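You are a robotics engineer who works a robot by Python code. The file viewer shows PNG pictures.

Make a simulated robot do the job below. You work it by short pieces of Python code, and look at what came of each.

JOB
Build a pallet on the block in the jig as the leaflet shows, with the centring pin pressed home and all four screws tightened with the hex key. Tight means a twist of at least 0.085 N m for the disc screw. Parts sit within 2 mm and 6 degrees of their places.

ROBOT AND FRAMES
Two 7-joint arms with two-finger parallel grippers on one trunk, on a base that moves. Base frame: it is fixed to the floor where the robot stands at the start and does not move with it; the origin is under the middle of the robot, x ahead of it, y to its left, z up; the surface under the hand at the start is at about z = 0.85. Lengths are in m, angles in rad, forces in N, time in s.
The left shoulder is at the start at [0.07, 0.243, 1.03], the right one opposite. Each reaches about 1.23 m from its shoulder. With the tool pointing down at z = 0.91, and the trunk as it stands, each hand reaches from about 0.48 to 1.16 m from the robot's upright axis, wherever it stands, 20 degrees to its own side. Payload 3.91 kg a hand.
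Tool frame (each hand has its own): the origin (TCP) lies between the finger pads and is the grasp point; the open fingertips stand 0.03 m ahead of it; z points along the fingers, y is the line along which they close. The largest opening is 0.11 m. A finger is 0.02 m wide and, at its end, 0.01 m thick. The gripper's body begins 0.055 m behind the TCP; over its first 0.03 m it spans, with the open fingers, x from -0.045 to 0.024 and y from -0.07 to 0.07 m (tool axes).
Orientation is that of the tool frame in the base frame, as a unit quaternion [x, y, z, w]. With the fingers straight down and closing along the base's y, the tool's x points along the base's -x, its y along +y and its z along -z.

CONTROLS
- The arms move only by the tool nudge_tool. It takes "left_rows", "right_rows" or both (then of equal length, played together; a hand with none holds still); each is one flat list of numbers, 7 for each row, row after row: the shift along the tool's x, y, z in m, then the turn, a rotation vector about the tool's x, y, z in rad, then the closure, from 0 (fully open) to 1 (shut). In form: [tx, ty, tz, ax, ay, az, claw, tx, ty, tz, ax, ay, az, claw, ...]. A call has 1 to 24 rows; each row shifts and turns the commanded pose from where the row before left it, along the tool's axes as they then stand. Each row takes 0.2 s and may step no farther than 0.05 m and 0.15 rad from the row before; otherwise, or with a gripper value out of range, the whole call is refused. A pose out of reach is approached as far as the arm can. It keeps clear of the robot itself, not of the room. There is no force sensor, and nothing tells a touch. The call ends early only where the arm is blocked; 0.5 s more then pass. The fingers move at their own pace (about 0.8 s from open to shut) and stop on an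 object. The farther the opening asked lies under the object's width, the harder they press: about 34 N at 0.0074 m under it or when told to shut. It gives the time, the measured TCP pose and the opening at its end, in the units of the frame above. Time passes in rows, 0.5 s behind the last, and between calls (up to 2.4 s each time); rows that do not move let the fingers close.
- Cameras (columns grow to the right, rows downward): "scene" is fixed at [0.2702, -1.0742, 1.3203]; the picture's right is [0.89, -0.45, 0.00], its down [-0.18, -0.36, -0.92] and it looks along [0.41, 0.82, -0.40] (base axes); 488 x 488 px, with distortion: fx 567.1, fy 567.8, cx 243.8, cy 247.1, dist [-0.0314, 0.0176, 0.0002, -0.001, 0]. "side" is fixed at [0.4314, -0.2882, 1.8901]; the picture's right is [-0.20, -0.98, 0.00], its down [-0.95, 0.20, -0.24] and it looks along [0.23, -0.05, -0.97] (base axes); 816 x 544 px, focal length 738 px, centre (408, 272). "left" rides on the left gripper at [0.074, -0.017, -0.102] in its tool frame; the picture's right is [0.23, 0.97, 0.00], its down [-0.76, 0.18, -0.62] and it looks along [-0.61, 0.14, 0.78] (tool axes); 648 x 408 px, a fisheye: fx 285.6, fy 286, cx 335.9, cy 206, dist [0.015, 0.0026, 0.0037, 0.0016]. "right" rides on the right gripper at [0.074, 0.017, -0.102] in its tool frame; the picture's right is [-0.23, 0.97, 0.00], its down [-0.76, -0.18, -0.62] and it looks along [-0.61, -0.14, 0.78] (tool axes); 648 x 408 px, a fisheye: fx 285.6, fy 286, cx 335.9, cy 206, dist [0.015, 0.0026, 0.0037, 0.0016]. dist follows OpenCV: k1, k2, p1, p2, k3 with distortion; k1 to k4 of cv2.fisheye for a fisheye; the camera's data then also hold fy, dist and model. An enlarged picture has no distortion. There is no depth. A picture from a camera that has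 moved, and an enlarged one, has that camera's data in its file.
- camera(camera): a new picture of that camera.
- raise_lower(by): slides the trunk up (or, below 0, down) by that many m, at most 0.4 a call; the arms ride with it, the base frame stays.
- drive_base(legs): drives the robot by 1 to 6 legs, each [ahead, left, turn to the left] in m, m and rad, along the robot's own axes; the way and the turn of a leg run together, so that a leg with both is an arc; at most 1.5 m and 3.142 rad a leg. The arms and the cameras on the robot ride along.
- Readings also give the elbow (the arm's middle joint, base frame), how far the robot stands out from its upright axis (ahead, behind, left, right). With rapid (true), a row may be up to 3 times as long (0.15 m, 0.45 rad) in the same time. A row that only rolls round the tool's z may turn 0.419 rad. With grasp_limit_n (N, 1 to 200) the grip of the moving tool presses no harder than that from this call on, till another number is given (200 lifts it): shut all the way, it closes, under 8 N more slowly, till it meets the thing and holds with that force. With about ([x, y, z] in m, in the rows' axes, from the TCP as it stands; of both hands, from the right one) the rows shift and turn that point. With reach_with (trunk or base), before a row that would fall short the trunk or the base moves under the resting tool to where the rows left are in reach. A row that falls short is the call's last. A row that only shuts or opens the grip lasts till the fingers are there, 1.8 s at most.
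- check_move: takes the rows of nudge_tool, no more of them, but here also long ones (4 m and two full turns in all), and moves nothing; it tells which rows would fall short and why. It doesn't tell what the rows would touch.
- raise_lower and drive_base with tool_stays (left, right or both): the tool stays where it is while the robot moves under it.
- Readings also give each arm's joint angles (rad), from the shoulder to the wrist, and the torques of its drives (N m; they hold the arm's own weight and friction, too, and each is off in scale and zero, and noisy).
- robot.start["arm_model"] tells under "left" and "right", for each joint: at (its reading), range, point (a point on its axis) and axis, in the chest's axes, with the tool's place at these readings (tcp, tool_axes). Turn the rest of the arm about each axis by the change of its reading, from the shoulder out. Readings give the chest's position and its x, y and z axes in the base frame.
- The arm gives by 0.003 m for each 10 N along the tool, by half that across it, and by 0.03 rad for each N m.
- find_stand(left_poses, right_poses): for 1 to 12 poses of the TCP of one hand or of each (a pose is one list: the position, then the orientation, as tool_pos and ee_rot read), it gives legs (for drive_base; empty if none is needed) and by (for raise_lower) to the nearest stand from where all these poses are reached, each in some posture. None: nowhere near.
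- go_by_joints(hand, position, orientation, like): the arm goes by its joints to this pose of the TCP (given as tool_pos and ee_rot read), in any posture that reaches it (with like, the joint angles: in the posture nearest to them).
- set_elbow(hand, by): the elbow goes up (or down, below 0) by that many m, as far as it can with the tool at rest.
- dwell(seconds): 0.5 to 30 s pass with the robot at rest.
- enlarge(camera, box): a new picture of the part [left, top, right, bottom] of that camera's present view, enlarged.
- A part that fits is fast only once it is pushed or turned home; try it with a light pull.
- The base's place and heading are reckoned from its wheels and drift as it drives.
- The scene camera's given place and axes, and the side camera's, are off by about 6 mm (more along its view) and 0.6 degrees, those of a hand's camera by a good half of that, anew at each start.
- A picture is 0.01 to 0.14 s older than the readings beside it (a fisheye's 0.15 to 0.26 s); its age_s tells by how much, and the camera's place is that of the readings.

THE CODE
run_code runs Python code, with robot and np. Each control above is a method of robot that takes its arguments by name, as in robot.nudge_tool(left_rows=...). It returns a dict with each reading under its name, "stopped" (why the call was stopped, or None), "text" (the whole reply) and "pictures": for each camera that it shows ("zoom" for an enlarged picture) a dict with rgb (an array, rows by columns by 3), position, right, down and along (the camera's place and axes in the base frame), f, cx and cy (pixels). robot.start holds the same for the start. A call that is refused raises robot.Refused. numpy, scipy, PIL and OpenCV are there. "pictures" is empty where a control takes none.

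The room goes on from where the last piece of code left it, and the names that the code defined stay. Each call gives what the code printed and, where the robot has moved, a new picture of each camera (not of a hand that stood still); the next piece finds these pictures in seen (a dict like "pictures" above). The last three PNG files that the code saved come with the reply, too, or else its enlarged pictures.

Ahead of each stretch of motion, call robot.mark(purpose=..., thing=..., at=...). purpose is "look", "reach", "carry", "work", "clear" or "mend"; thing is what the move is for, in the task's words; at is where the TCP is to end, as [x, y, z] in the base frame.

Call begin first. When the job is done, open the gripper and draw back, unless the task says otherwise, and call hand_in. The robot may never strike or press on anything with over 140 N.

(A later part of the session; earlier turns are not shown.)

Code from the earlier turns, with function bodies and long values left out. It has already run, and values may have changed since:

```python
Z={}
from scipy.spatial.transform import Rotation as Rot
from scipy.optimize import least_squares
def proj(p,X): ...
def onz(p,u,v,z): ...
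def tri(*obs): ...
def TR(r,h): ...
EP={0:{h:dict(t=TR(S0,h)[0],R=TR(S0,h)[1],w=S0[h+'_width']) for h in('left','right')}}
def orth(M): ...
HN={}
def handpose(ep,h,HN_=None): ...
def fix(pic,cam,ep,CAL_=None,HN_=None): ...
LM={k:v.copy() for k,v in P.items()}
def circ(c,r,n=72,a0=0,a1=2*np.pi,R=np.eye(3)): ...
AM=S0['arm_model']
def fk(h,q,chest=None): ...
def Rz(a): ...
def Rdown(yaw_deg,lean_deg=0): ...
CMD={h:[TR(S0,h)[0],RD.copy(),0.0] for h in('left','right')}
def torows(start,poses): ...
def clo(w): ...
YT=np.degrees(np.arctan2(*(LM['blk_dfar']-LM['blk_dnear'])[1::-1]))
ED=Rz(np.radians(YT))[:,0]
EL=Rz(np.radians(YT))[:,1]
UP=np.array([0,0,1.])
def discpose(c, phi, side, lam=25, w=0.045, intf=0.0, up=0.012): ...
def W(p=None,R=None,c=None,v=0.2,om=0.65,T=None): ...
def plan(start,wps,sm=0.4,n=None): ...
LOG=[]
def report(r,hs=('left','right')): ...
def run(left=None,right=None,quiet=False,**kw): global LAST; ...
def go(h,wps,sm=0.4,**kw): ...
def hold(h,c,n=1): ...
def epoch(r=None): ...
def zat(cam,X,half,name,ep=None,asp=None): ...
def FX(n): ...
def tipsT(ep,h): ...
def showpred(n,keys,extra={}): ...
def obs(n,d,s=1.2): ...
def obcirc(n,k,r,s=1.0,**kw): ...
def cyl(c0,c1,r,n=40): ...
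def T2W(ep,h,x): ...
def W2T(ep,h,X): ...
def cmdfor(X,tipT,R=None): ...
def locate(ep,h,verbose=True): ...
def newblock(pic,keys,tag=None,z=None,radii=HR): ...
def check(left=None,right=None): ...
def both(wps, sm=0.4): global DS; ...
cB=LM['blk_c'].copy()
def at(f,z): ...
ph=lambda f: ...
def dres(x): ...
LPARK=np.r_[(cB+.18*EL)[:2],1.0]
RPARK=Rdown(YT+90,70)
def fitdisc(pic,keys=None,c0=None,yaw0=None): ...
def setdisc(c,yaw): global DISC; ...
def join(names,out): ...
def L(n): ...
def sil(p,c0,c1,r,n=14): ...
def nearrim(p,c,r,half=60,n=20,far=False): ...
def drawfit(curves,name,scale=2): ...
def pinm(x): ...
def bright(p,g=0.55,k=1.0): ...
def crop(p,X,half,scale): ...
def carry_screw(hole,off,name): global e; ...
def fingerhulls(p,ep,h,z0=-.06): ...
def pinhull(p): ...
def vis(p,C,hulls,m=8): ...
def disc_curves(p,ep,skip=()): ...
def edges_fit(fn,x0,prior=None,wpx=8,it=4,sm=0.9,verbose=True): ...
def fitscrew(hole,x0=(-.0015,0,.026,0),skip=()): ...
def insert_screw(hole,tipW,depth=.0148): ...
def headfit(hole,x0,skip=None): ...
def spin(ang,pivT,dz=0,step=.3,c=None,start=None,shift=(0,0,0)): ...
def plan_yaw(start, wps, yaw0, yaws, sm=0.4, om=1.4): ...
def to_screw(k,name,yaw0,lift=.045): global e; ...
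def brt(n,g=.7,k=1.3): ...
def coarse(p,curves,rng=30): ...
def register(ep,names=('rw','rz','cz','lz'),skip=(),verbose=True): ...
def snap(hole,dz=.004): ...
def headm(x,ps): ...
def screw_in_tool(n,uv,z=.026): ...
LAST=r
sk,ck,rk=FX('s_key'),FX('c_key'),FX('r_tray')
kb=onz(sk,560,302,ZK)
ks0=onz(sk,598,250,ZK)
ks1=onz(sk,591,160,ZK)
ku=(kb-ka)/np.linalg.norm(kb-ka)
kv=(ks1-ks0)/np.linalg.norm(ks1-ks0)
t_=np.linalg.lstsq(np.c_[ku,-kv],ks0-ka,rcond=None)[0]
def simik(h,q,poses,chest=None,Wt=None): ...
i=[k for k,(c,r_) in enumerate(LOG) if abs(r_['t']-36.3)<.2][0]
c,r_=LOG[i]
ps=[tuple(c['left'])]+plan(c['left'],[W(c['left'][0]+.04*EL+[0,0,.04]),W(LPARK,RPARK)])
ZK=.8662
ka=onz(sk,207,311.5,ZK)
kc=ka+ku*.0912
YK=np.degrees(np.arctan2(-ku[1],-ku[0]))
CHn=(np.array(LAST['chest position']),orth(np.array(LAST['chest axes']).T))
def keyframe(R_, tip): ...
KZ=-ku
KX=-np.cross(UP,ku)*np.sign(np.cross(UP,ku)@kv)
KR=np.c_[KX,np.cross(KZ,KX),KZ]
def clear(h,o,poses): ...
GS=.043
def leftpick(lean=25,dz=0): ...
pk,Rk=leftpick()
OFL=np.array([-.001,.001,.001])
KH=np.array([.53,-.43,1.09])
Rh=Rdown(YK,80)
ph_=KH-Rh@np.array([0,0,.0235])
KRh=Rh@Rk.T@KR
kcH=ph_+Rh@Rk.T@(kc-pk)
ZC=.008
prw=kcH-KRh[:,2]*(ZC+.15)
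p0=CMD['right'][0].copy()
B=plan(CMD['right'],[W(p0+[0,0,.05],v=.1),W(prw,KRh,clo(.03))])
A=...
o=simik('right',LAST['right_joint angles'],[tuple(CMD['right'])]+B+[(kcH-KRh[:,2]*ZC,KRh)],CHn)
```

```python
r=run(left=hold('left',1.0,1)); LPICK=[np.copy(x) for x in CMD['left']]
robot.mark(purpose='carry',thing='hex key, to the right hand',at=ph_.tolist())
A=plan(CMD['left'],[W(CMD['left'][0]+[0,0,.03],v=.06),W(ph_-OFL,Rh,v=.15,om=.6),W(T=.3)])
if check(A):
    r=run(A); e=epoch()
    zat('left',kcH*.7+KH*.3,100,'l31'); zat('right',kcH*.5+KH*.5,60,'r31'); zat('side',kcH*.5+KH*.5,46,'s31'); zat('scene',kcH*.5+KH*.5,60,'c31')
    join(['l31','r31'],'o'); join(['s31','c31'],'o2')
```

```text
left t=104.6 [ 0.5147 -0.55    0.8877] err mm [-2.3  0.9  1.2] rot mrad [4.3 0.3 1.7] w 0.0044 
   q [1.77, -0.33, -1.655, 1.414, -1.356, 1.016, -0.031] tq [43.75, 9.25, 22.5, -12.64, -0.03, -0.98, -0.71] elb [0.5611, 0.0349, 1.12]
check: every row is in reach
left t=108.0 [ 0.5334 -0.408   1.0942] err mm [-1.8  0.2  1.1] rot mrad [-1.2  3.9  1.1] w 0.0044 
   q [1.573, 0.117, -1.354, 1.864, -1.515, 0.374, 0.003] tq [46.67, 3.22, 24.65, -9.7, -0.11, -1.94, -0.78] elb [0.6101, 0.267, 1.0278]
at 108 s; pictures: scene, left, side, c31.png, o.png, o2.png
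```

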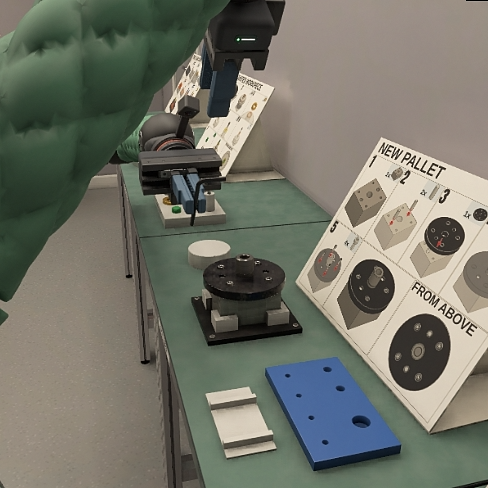

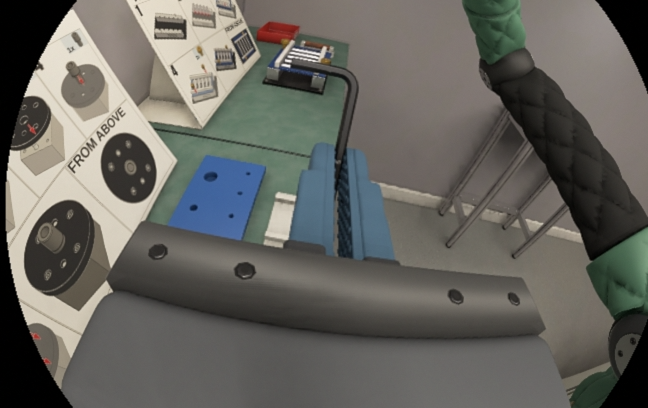

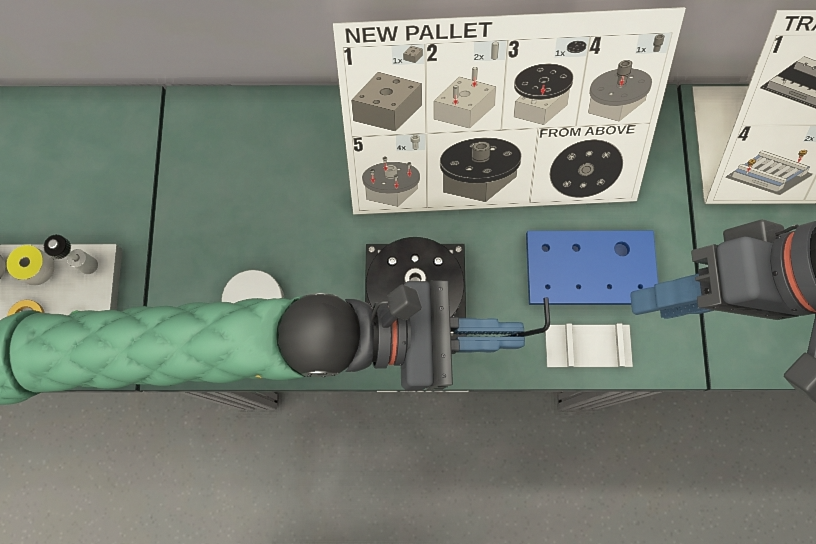

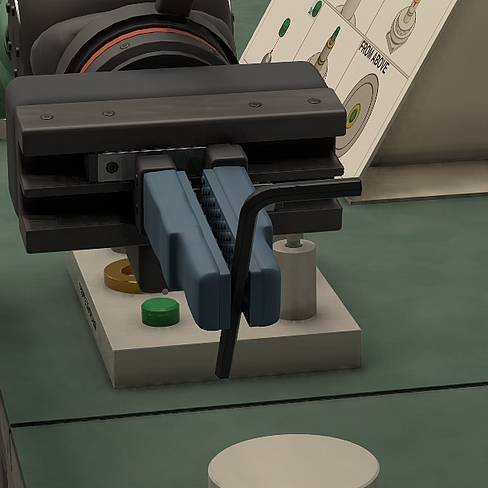

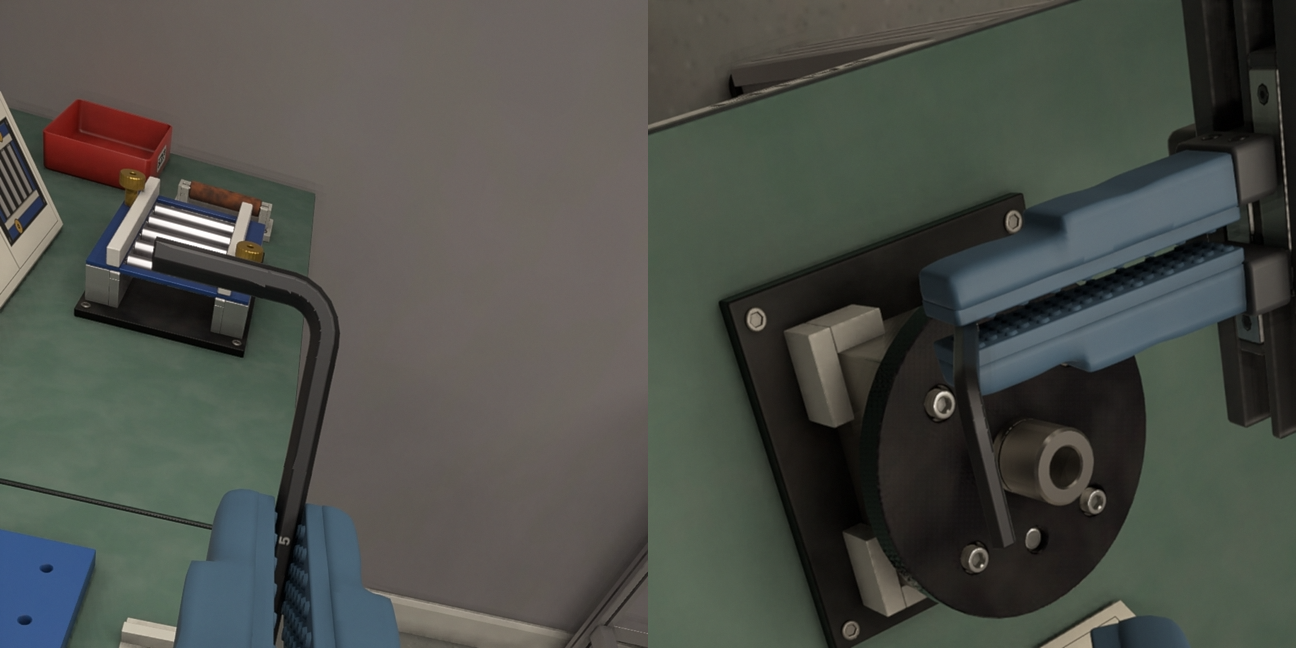

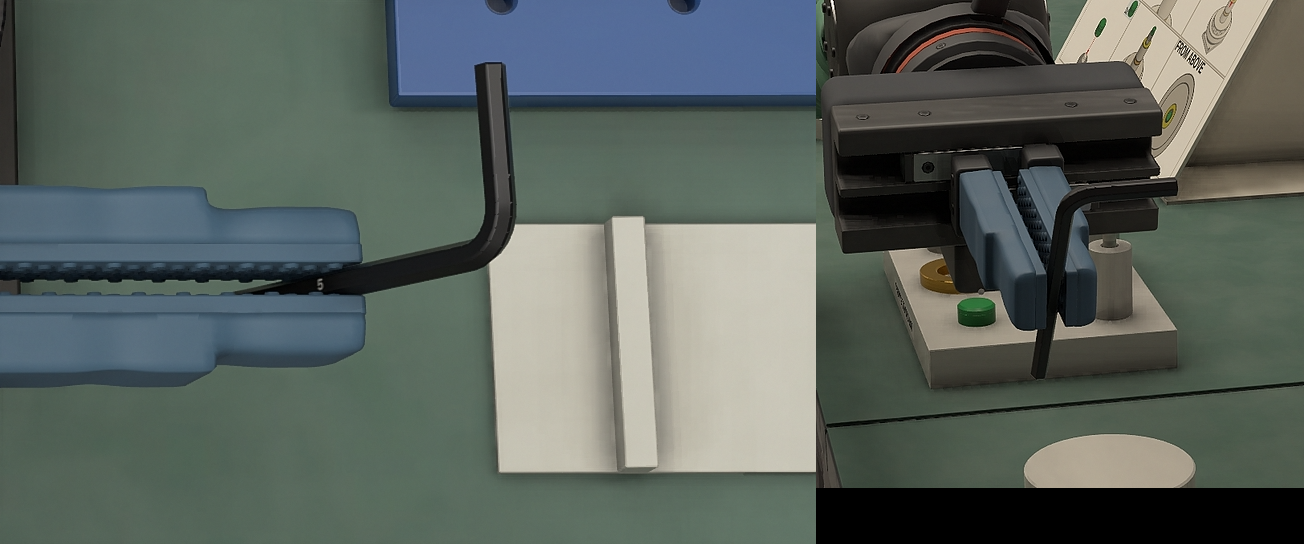

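```python
KL,KS=.0912,.033
def hexsil(p,c0,c1,flat,n=10,af=.005):
    c0=np.array(c0);c1=np.array(c1);a=(c1-c0)/np.linalg.norm(c1-c0); b=np.cross(flat,a); rr=af/np.sqrt(3)
    Vs=[rr*(np.cos(t)*b+np.sin(t)*flat) for t in np.radians(np.arange(0,360,60))]
    v=(c0+c1)/2-p['position']; u=np.cross(a,v); s=[x@u for x in Vs]
    return [(p,np.linspace(c0,c1,n)+Vs[int(f(s))]) for f in(np.argmax,np.argmin)]
def keypose(x,t0,R0_): return t0+x[:3],Rot.from_rotvec(x[3:6]).as_matrix()@R0_
def kpt(t,R,q): return t+R@np.array(q)
l31,r31,s31,c31=[FX(n) for n in('l31','r31','s31','c31')]
t0=kcH+KRh[:,2]*KL
pts=[(s31,(-KS,0,-KL),(488.5,64)),(s31,(0,-.0025,-.0472),(320,285)),(c31,(-KS,0,-KL),(361,187)),(c31,(0,0,0),(222,375)),(l31,(-KS,0,-KL),(155,255)),(l31,(0,-.0025,-.0472),(284,540)),(r31,(-KS,0,-KL),(1006-648,544))]
print(KRh[:,1])
pts=[(p,(q[0],abs(q[1]),q[2]),uv) for p,q,uv in pts]
f=lambda x:np.r_[np.concatenate([(proj(p,kpt(*keypose(x,t0,KRh),q))[0]-uv)/2 for p,q,uv in pts]),x[:3]/.005,x[3:]/.1]
s=least_squares(f,np.zeros(6),x_scale=.001); print(s.x,s.fun.round(1))
kt,kR=keypose(s.x,t0,KRh)
def keym(x,t0,R0_,segs):
    t,R=keypose(x,t0,R0_); C=[]
    for p,a,b in segs: C+=hexsil(p,kpt(t,R,a),kpt(t,R,b),R[:,1])
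    return C
SA=((-.012,0,-KL),(-.031,0,-KL)); UPA=((0,0,-.056),(0,0,-.080)); LOA=((0,0,-.003),(0,0,-.02))
segs=[(s31,*SA),(s31,*UPA),(c31,*SA),(c31,*LOA),(c31,(0,0,-.065),(0,0,-.08)),(l31,*SA),(l31,*UPA)]
x=edges_fit(lambda x:keym(x,kt,kR,segs),np.zeros(6),prior=[.001]*3+[.02]*3,wpx=5)
drawfit(keym(x,kt,kR,segs),'o',1); kt,kR=keypose(x,kt,kR)
lt,lR=handpose(e,'left'); KinL=(lR.T@(kt-lt),lR.T@kR); print('key in left',KinL[0],np.degrees(Rot.from_matrix(KinL[1]@(Rk.T@KR).T).as_rotvec()),Rk.T@(ka-pk))
print('corner',kpt(kt,kR,(0,0,-KL)),kcH,np.degrees(Rot.from_matrix(KRh.T@kR).as_rotvec()))
```

```text
[0.148  0.8057 0.5736]
[-0.001  -0.0018 -0.001  -0.0437  0.0639 -0.0696] [ 1.3  2.8  0.2  0.7 -1.4 -0.5  0.1 -0.4 -2.3  0.2 -0.4  0.6  1.3  1.9 -0.2 -0.4 -0.2 -0.4  0.6 -0.7]
fit [ 0.0002 -0.0001  0.0003  0.0099 -0.0051  0.0055] med px 0.76
key in left [-0.0396 -0.0003  0.0065] [-4.149   2.3984 -2.0836] [-0.039   0.      0.0053]
corner [ 0.5255 -0.4559  1.131 ] [ 0.525  -0.4572  1.1295] [2.5156 0.3348 4.704 ]
at 108 s; pictures: o.png
```

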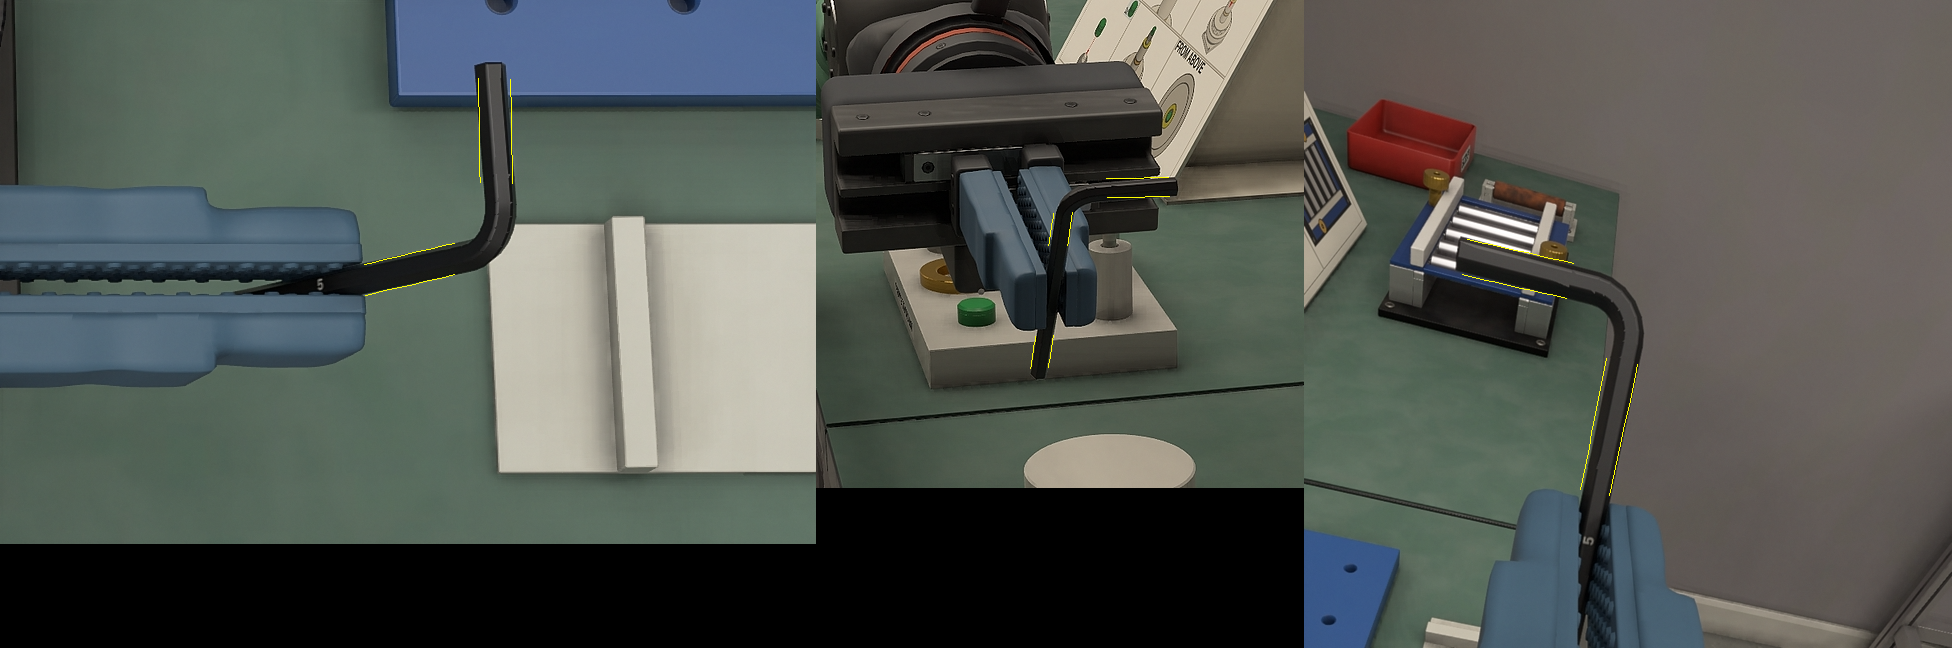

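```python
ZC=.002; OFR=np.array([-.0005,-.001,.001])
tg=kpt(kt,kR,(0,0,-KL-ZC))
B=plan(CMD['right'],[W(tg-OFR-kR[:,2]*.05,kR,clo(.022),v=.15),W(tg-OFR,v=.05),W(T=.3)])
if check(right=B):
    robot.mark(purpose='reach',thing='hex key, in the left hand',at=tg.tolist())
    r=run(right=B); e=epoch(); report(r,['left'])
    mid=kpt(kt,kR,(0,0,-.055))
    zat('left',kpt(kt,kR,(-.008,0,-.07)),100,'l32'); zat('right',mid,70,'r32'); zat('side',mid,46,'s32'); zat('scene',mid,60,'c32')
    join(['l32','r32'],'o'); join(['s32','c32'],'o2')
```

```text
check: every row is in reach
right t=110.6 [ 0.5245 -0.4554  1.1315] err mm [-1.3  0.6 -0.2] rot mrad [-3.2  2.  -3.4] w 0.023 
   q [-0.386, 1.641, 0.941, 2.07, -0.846, 1.59, -2.169] tq [24.05, 53.7, 19.9, -4.7, 0.65, 0.13, -0.51] elb [0.1191, -0.7807, 1.0725]
left t=110.6 [ 0.5332 -0.4081  1.0941] err mm [-2.   0.1  1. ] rot mrad [-2.2  4.7  4.2] w 0.0044 
   q [1.573, 0.115, -1.356, 1.862, -1.515, 0.375, 0.005] tq [46.56, 2.56, 23.95, -9.72, -0.3, -1.99, -0.71] elb [0.6101, 0.267, 1.0278]
at 111 s; pictures: scene, right, side, c32.png, o.png, o2.png
```

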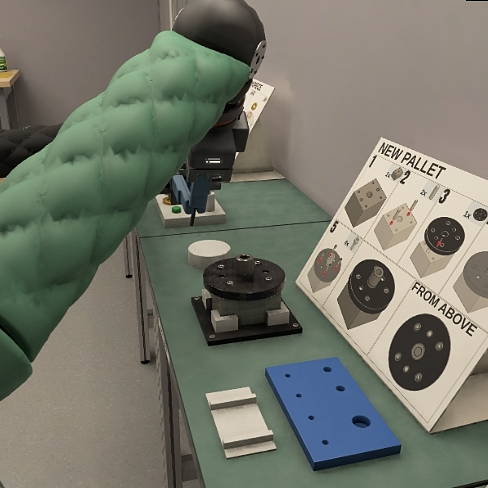

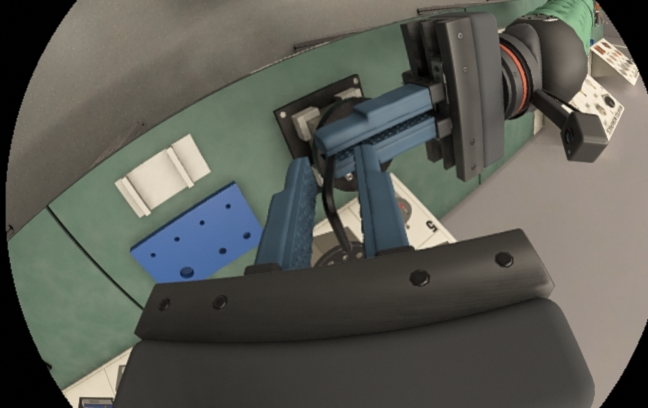

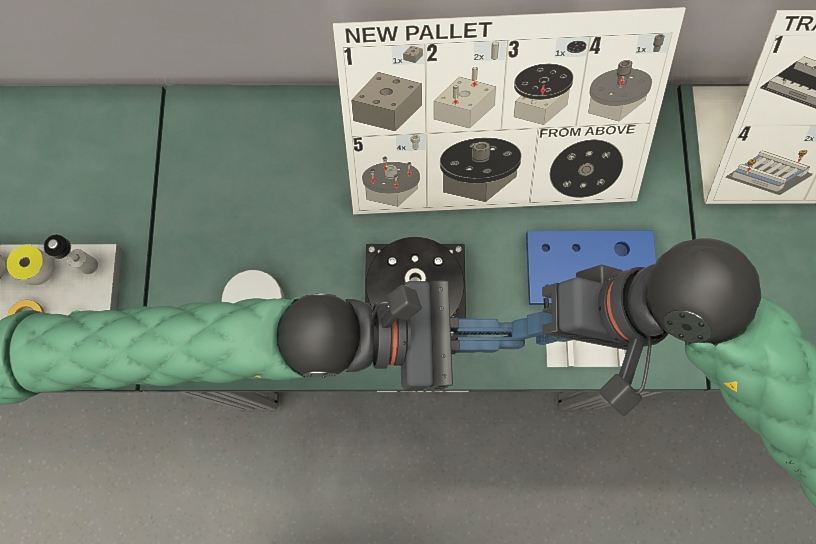

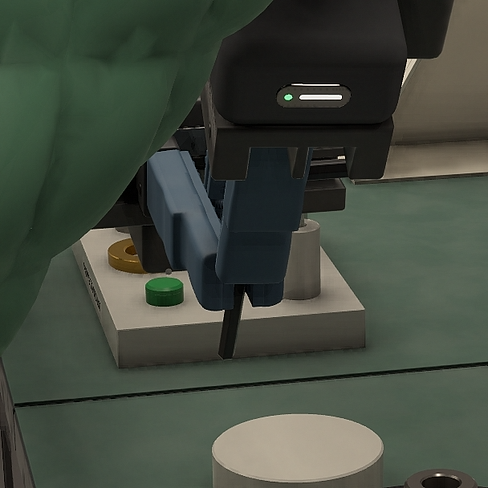

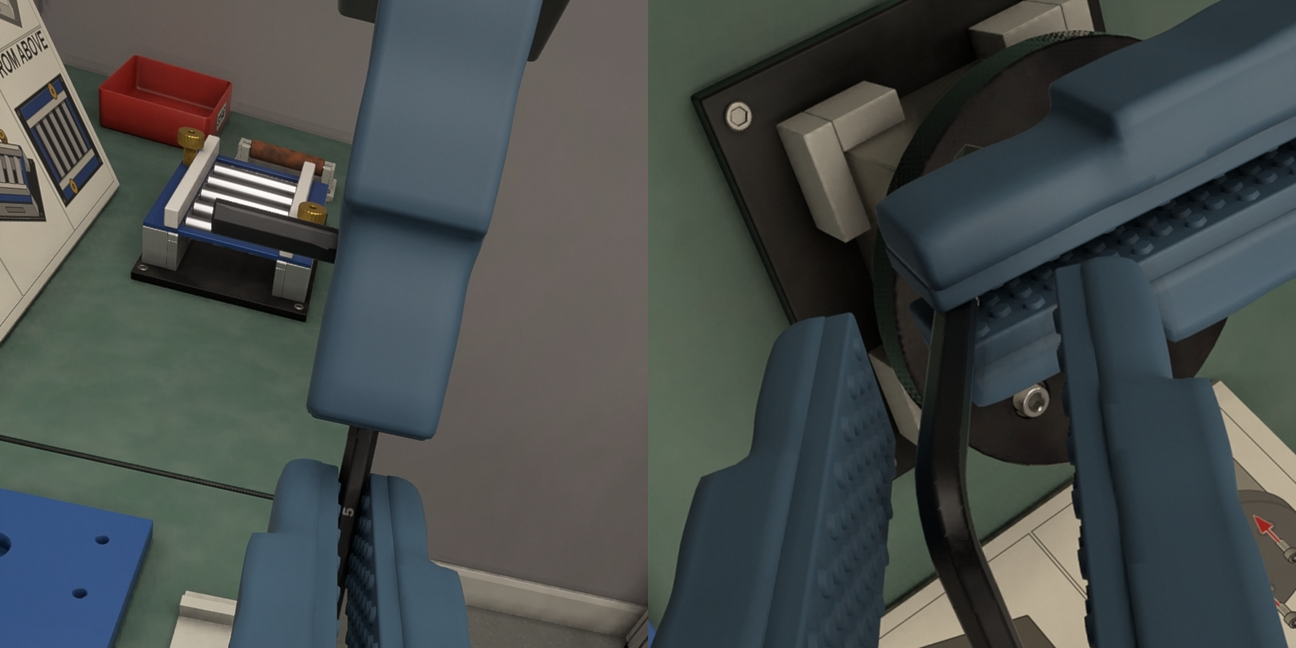

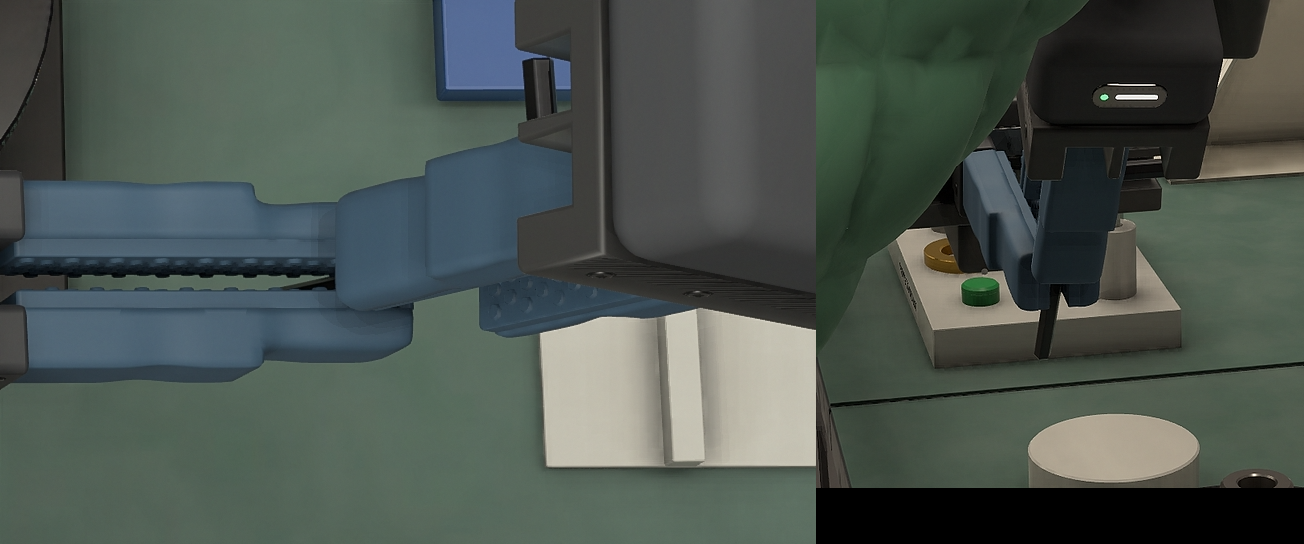

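```python
lt,lR=handpose(e,'left'); kt,kR=lt+lR@KinL[0],lR@KinL[1]; l32=FX('l32'); w2=EP[e]['right']['w']/2
def m(x):
    Hh={(e,'right'):x}; p=fix(Z['r32'],'right',e,None,Hh); t,R=handpose(e,'right',Hh); C=[]
    for a,b in(((0,0,-.06),(0,0,-.08)),((-.011,0,-KL),(-.02,0,-KL))): C+=hexsil(p,kpt(kt,kR,a),kpt(kt,kR,b),kR[:,1],14)
    for sx in(1,-1): C.append((l32,t+np.linspace([sx*.0100,w2+.0045,.010],[sx*.0100,w2+.0045,.026],14)@R.T))
    return C
x=edges_fit(m,np.zeros(6),prior=[.0015]*3+[.004]*3,wpx=14,it=6); drawfit(m(x),'o',1); HN[(e,'right')]=x
t,R=handpose(e,'right'); print('corner in right',R.T@(kpt(kt,kR,(0,0,-KL))-t),'at fingertips',R.T@(kpt(kt,kR,(0,0,-KL+.028))-t),'tip',R.T@(kt-t),np.degrees(Rot.from_matrix(R.T@kR).as_rotvec()))
```

```text
fit [ 0.0002  0.0018 -0.0003 -0.0009  0.0003  0.0007] med px 0.51
corner in right [-0.0014 -0.0019 -0.001 ] at fingertips [-0.0013 -0.0019  0.027 ] tip [-0.0011 -0.0017  0.0902] [-0.1755  0.1502 -0.314 ]
at 111 s; pictures: o.png
```

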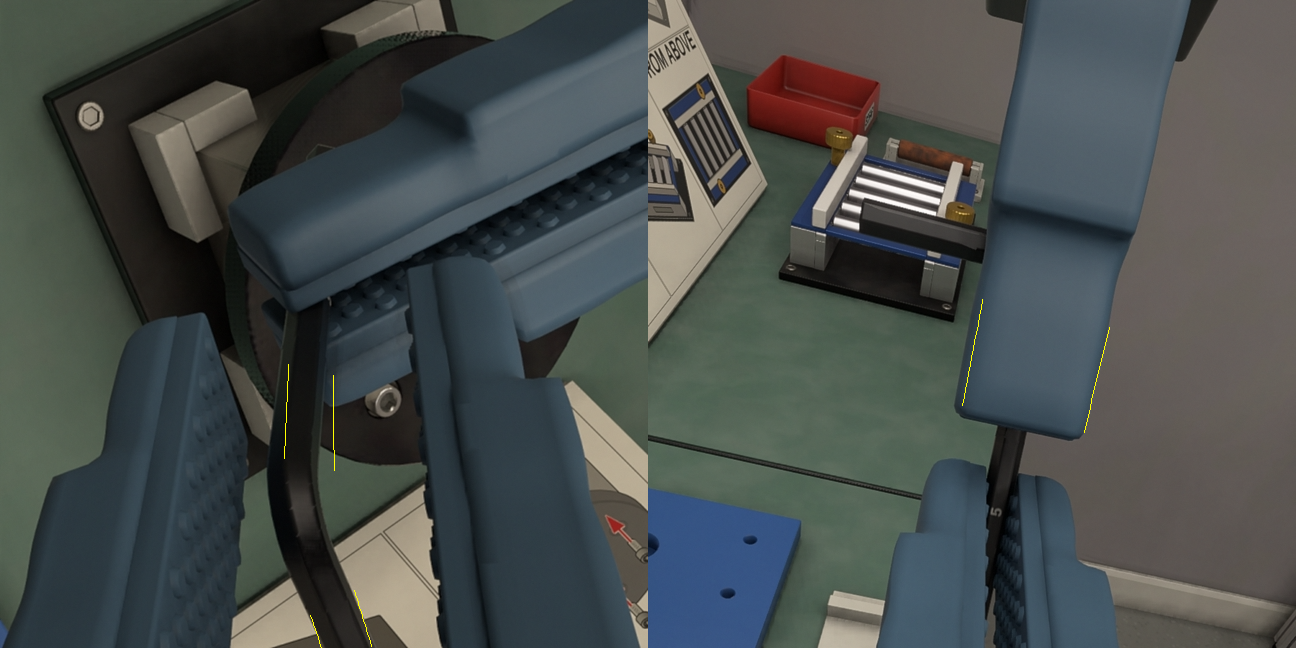

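```python
zat('right',kpt(kt,kR,(-.01,0,-.085)),70,'r33'); s32,c32=FX('s32'),FX('c32'); HN.pop((e,'right'))
def m(x):
    Hh={(e,'right'):x[:6]}; p=fix(Z['r33'],'right',e,None,Hh); t,R=handpose(e,'right',Hh); C=[]; t_,R_=keypose(x[6:],kt,kR)
    for q,a,b in((p,(0,0,-.06),(0,0,-.08)),(p,(-.011,0,-KL),(-.031,0,-KL)),(l32,(-.016,0,-KL),(-.031,0,-KL)),(l32,(0,0,-.053),(0,0,-.059)),(c32,(0,0,-.003),(0,0,-.02)),(s32,(-.025,0,-KL),(-.032,0,-KL))): C+=hexsil(q,kpt(t_,R_,a),kpt(t_,R_,b),R_[:,1],14)
    for sx in(1,-1): C.append((l32,t+np.linspace([sx*.0103,w2+.0045,.010],[sx*.0103,w2+.0045,.026],14)@R.T))
    return C
x0=np.zeros(12); x0[:3]=kR@[0.0003,.003,0]
x=edges_fit(m,x0,prior=[.0015]*3+[.004]*3+[.001]*3+[.03]*3,wpx=12,it=6); drawfit(m(x),'o',1); HN[(e,'right')]=x[:6]
t,R=handpose(e,'right'); kt2,kR2=keypose(x[6:],kt,kR)
print('corner in right',R.T@(kpt(kt2,kR2,(0,0,-KL))-t),'at fingertips',R.T@(kpt(kt2,kR2,(0,0,-KL+.028))-t),'tip',R.T@(kt2-t),np.degrees(Rot.from_matrix(R.T@kR2).as_rotvec()))
```

```text
fit [ 0.0008  0.0013  0.002  -0.0003  0.0006 -0.0005  0.0002  0.0004  0.      0.0019 -0.0264  0.0213] med px 0.65
corner in right [ 0.     -0.0032  0.0014] at fingertips [-0.0002 -0.0029  0.0294] tip [-0.0006 -0.0023  0.0926] [-0.55   -0.3899 -2.2003]
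at 111 s; pictures: r33.png
```

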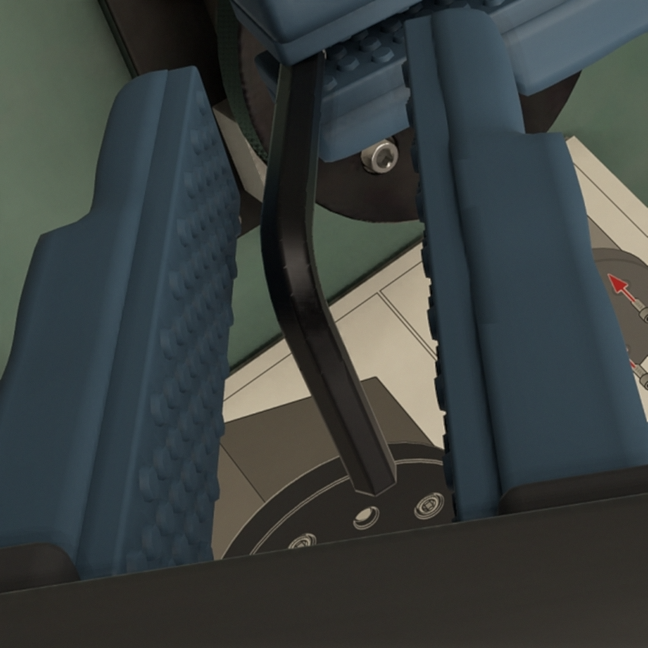

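```python
Rc=CMD['right'][1]; dR=Rot.from_rotvec(np.radians([-.4,-.3,-2.2])).as_matrix()
r=go('right',[W(CMD['right'][0]+Rc@[0,-.003,0],Rc@dR,clo(.012),T=.4),W(c=1.0,T=.2),W(T=.4)],sm=.2)
HO={h:[np.copy(x) for x in CMD[h]] for h in CMD}
if LAST['right_width']>.0025:
    run(left=hold('left',clo(.022)),quiet=True)
    e=epoch(); report(LAST)
    t,R=handpose(e,'right'); mid=t+R@[0,0,.045]
    zat('left',t+R@[-.005,0,.03],100,'l34'); zat('right',t+R@[-.008,0,.03],80,'r34'); zat('scene',mid,60,'c34')
```

```text
right t=112.0 [ 0.5234 -0.4584  1.1296] err mm [-1.7  0.  -0.5] rot mrad [ 3.2  1.  -0.5] w 0.0044 
   q [-0.384, 1.628, 0.941, 2.068, -0.846, 1.587, -2.211] tq [22.35, 50.44, 19.54, -4.92, -0.04, 0.49, -0.36] elb [0.1133, -0.7798, 1.0685]
left t=112.8 [ 0.5348 -0.4077  1.0939] err mm [-0.4  0.5  0.8] rot mrad [-3.9 -2.1  2.7] w 0.0218 
   q [1.573, 0.117, -1.356, 1.864, -1.517, 0.372, 0.0] tq [45.96, 0.88, 22.55, -11.02, -0.33, -1.84, -0.73] elb [0.61, 0.2692, 1.0259]
right t=112.8 [ 0.5256 -0.4584  1.1291] err mm [ 0.5  0.  -1. ] rot mrad [ 1.6  3.7 -1.9] w 0.0044 
   q [-0.384, 1.628, 0.939, 2.07, -0.848, 1.588, -2.21] tq [22.5, 51.86, 20.67, -4.73, 0.6, -0.02, -0.39] elb [0.1133, -0.7798, 1.0685]
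at 113 s; pictures: scene, right, left, side, l34.png, r34.png, c34.png
```

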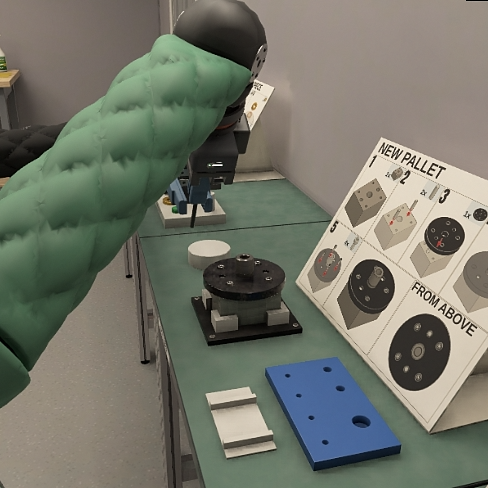

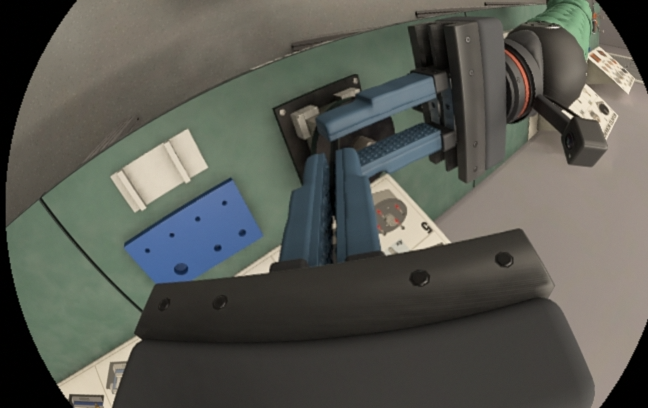

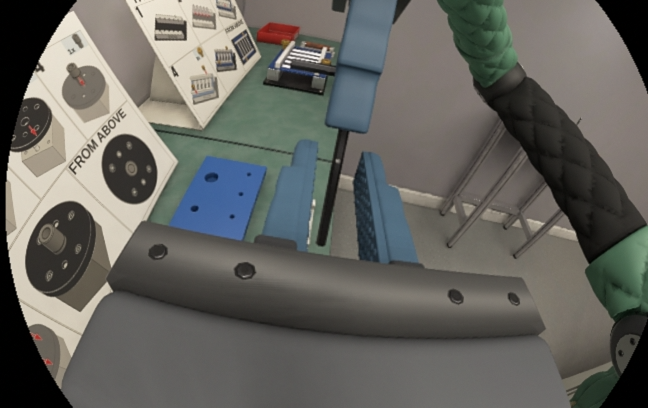

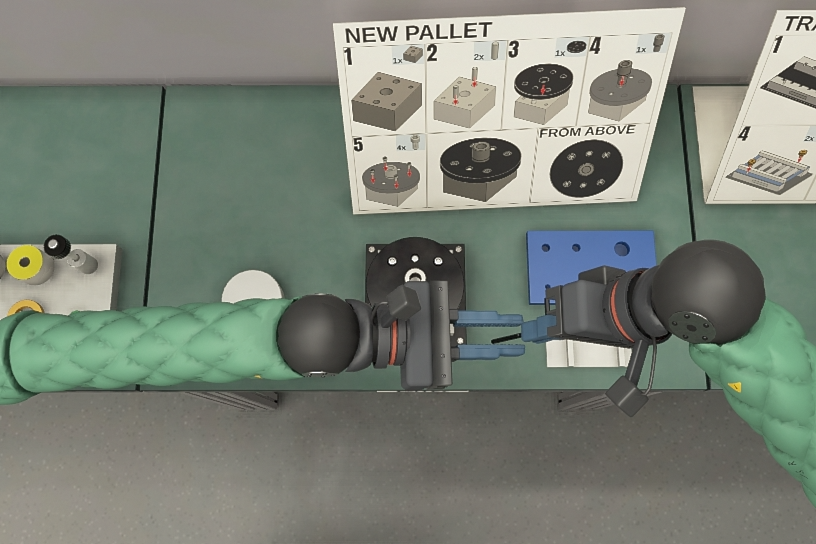

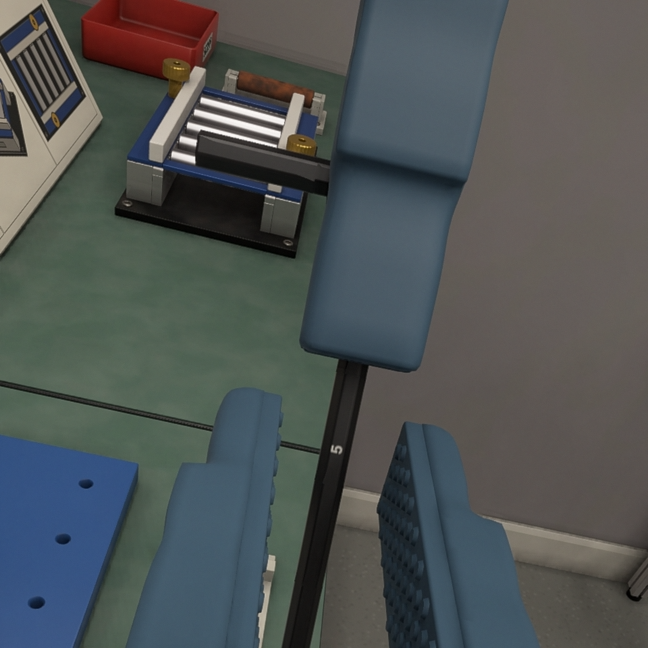

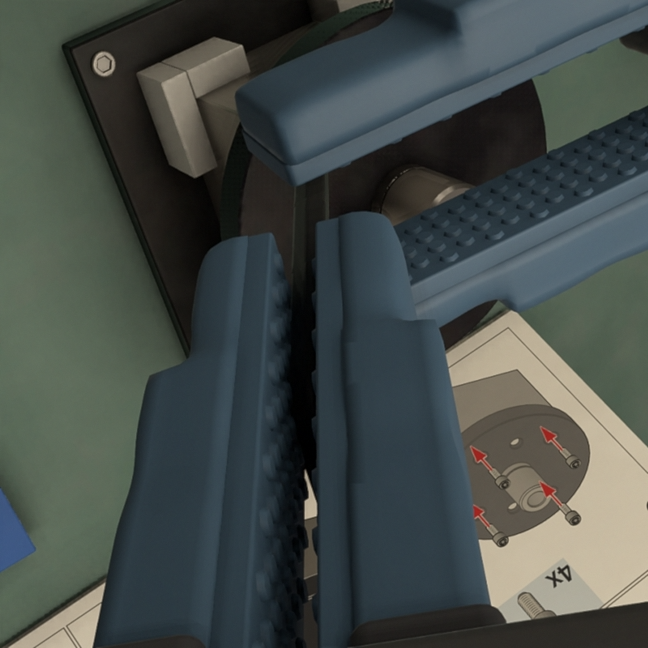

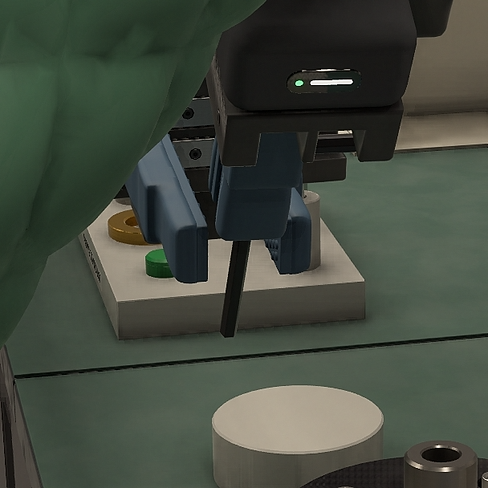

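```python
def sockfit(p,k,z,ph0=YT):
    H=LM[k]
    def m(x):
        c=np.r_[H[:2]+x[:2],H[2]+z]; C=[(p,circ(c,.0032,24))]
        V_=circ(c-[0,0,.0033],x[3],7,x[2],x[2]+2*np.pi)
        for i in range(6):
            if (V_[i]+V_[i+1]-2*c)@ED>-.001: C.append((p,np.linspace(V_[i]*.8+V_[i+1]*.2,V_[i]*.2+V_[i+1]*.8,8)))
        return C
    x=edges_fit(m,[0,0,np.radians(ph0),.003],prior=[.001,.001,.2,.0003],wpx=4,verbose=False); print(k,(x[:2]*1000).round(2),'phase',np.degrees(x[2]).round(1),'r',x[3].round(5)); return x,m(x)
s23=FX('s23'); cs=[]; SK={}
for k in('D_s1','D_s2','D_s3'):
    x,C=sockfit(s23,k,.004); SK[k]=x; q=crop(s23,LM[k]+[0,0,.004],32,8); cs+=[(q,c) for _,c in C]
drawfit(cs,'o3',1)
KT=np.array([0,0,.0926])
LV=np.r_[(LM['D_c']+.19*Rz(np.radians(122))[:,0])[:2],1.0]; RV=Rdown(122,70)
l0,Rl=CMD['left'][0].copy(),CMD['left'][1]
A=plan(CMD['left'],[W(l0-Rl[:,2]*.06,v=.12),W(LV,RV,clo(.04),v=.16)])
OFR=np.array([0,-.002,.0003]); yaw=np.degrees(SK['D_s1'][2]); tg=LM['D_s1']+[0,0,.004+.005]+KT
B=plan(CMD['right'],[W(T=.7),W(tg-OFR+[-.005,0,.03],Rdown(yaw),v=.15,om=.55),W(tg-OFR,v=.04),W(T=.4)])
o=simik('left',LAST['left_joint angles'],[tuple(CMD['left'])]+A,CHn); print(o[-1],clear('left',o,A)); o=simik('right',LAST['right_joint angles'],[tuple(CMD['right'])]+B,CHn); print(o[-1],len(A),len(B))
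for k in('D_s3','D_s2'):
    far=[(LM[k]+[0,0,.1],Rdown(20),1)]; far+=spin(np.radians(300),[0,0,0],start=far[0],step=.4)
    check([A[-1]],[B[-1]]+far)
check(A,B)
```

```text
D_s1 [-0.02 -0.24] phase -12.2 r 0.00309
D_s2 [-0.19 -0.33] phase -12.1 r 0.00308
D_s3 [-0.12 -0.24] phase -16.1 r 0.00311
(array([ 1.4617,  0.461 , -1.3386,  2.3743, -2.5253,  1.0381,  1.0929]), array([0.5699, 0.4534, 0.9769])) 0.07819757488745833
(array([-0.6279,  2.1295,  0.8028,  1.9672, -1.125 ,  1.4818, -2.1788]), array([ 0.275 , -0.6837,  1.2609])) 11 18
check: every row is in reach
check: every row is in reach
check: every row is in reach
at 113 s; pictures: scene, side, o3.png
```

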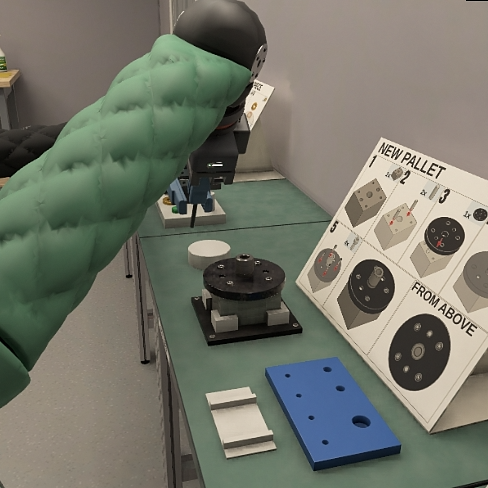

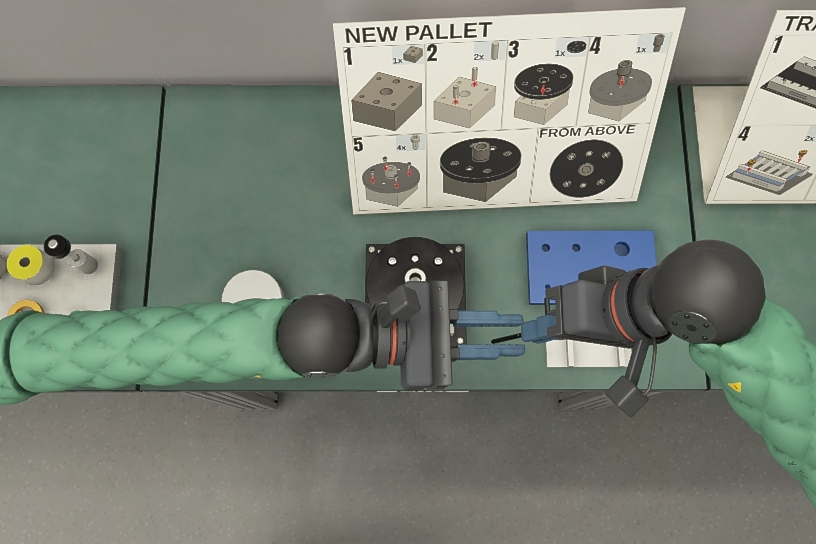

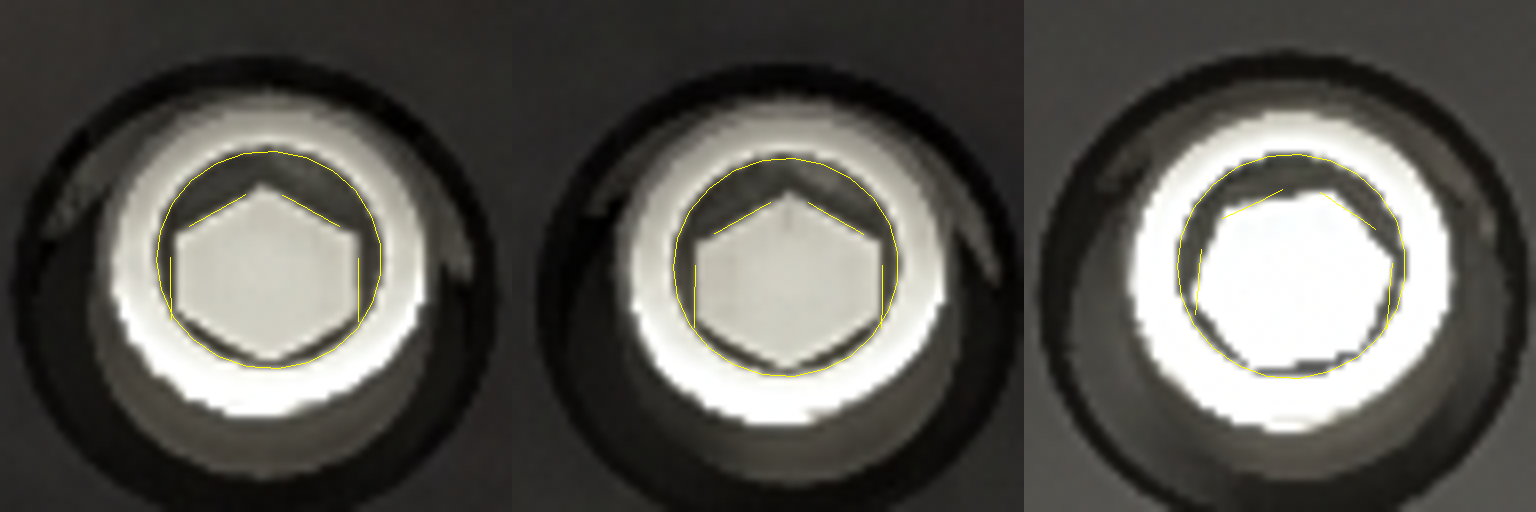

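```python
PH={'D_s1':-10.5,'D_s2':-12.,'D_s3':-31.}
LV=np.r_[(LM['D_c']+.175*Rz(np.radians(88))[:,0])[:2],1.0]; RV=Rdown(88,70)
A=plan(CMD['left'],[W(l0-Rl[:,2]*.07,v=.12),W(LV,RV,clo(.04),v=.16)])
yaw=PH['D_s1']
B=plan(CMD['right'],[W(T=.7),W(tg-OFR+[-.005,0,.03],Rdown(yaw),v=.15,om=.55),W(tg-OFR,v=.04),W(T=.4)])
o=simik('left',LAST['left_joint angles'],[tuple(CMD['left'])]+A,CHn); print(o[-1],clear('left',o,A))
far=[(LM['D_s3']+[0,0,.09],Rdown(20),1)]; far+=spin(np.radians(300),[0,0,0],start=far[0],step=.4)
if clear('left',o,A)>.03 and check([A[-1]],[B[-1]]+far) and check(A,B):
    robot.mark(purpose='carry',thing='hex key, to the far right screw',at=tg.tolist())
    r=run(A,B); e=epoch(); snap('D_s1')
    for n in('rz','cz','lz'): brt(n,.65,1.4)
```

```text
(array([ 1.4339,  0.5508, -1.3046,  2.0043, -1.3099,  0.6   , -0.2989]), array([0.5479, 0.4976, 0.9671])) 0.07955938955985827
check: every row is in reach
check: every row is in reach
left t=117.0 [ 0.652  -0.1674  1.0019] err mm [-0.4  0.   1.9] rot mrad [ 3.7 -2.9 -1.1] w 0.0397 
   q [1.431, 0.546, -1.314, 2.005, -1.33, 0.586, -0.298] tq [47.18, 3.31, 21.68, -9.39, 0.09, -1.58, -0.57] elb [0.5443, 0.4895, 0.9654]
right t=117.0 [ 0.6693 -0.3789  1.032 ] err mm [-0.8 -2.   1.6] rot mrad [ 0.   0.  -2.9] w 0.0044 
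   q [-0.618, 2.122, 0.784, 1.974, -1.138, 1.471, -2.21] tq [40.08, 33.58, 23.26, -6.42, 0.07, 0.82, -0.48] elb [0.2719, -0.6872, 1.2575]
at 117 s; pictures: scene, right, left, side, rz.png, cz.png, lz.png
```

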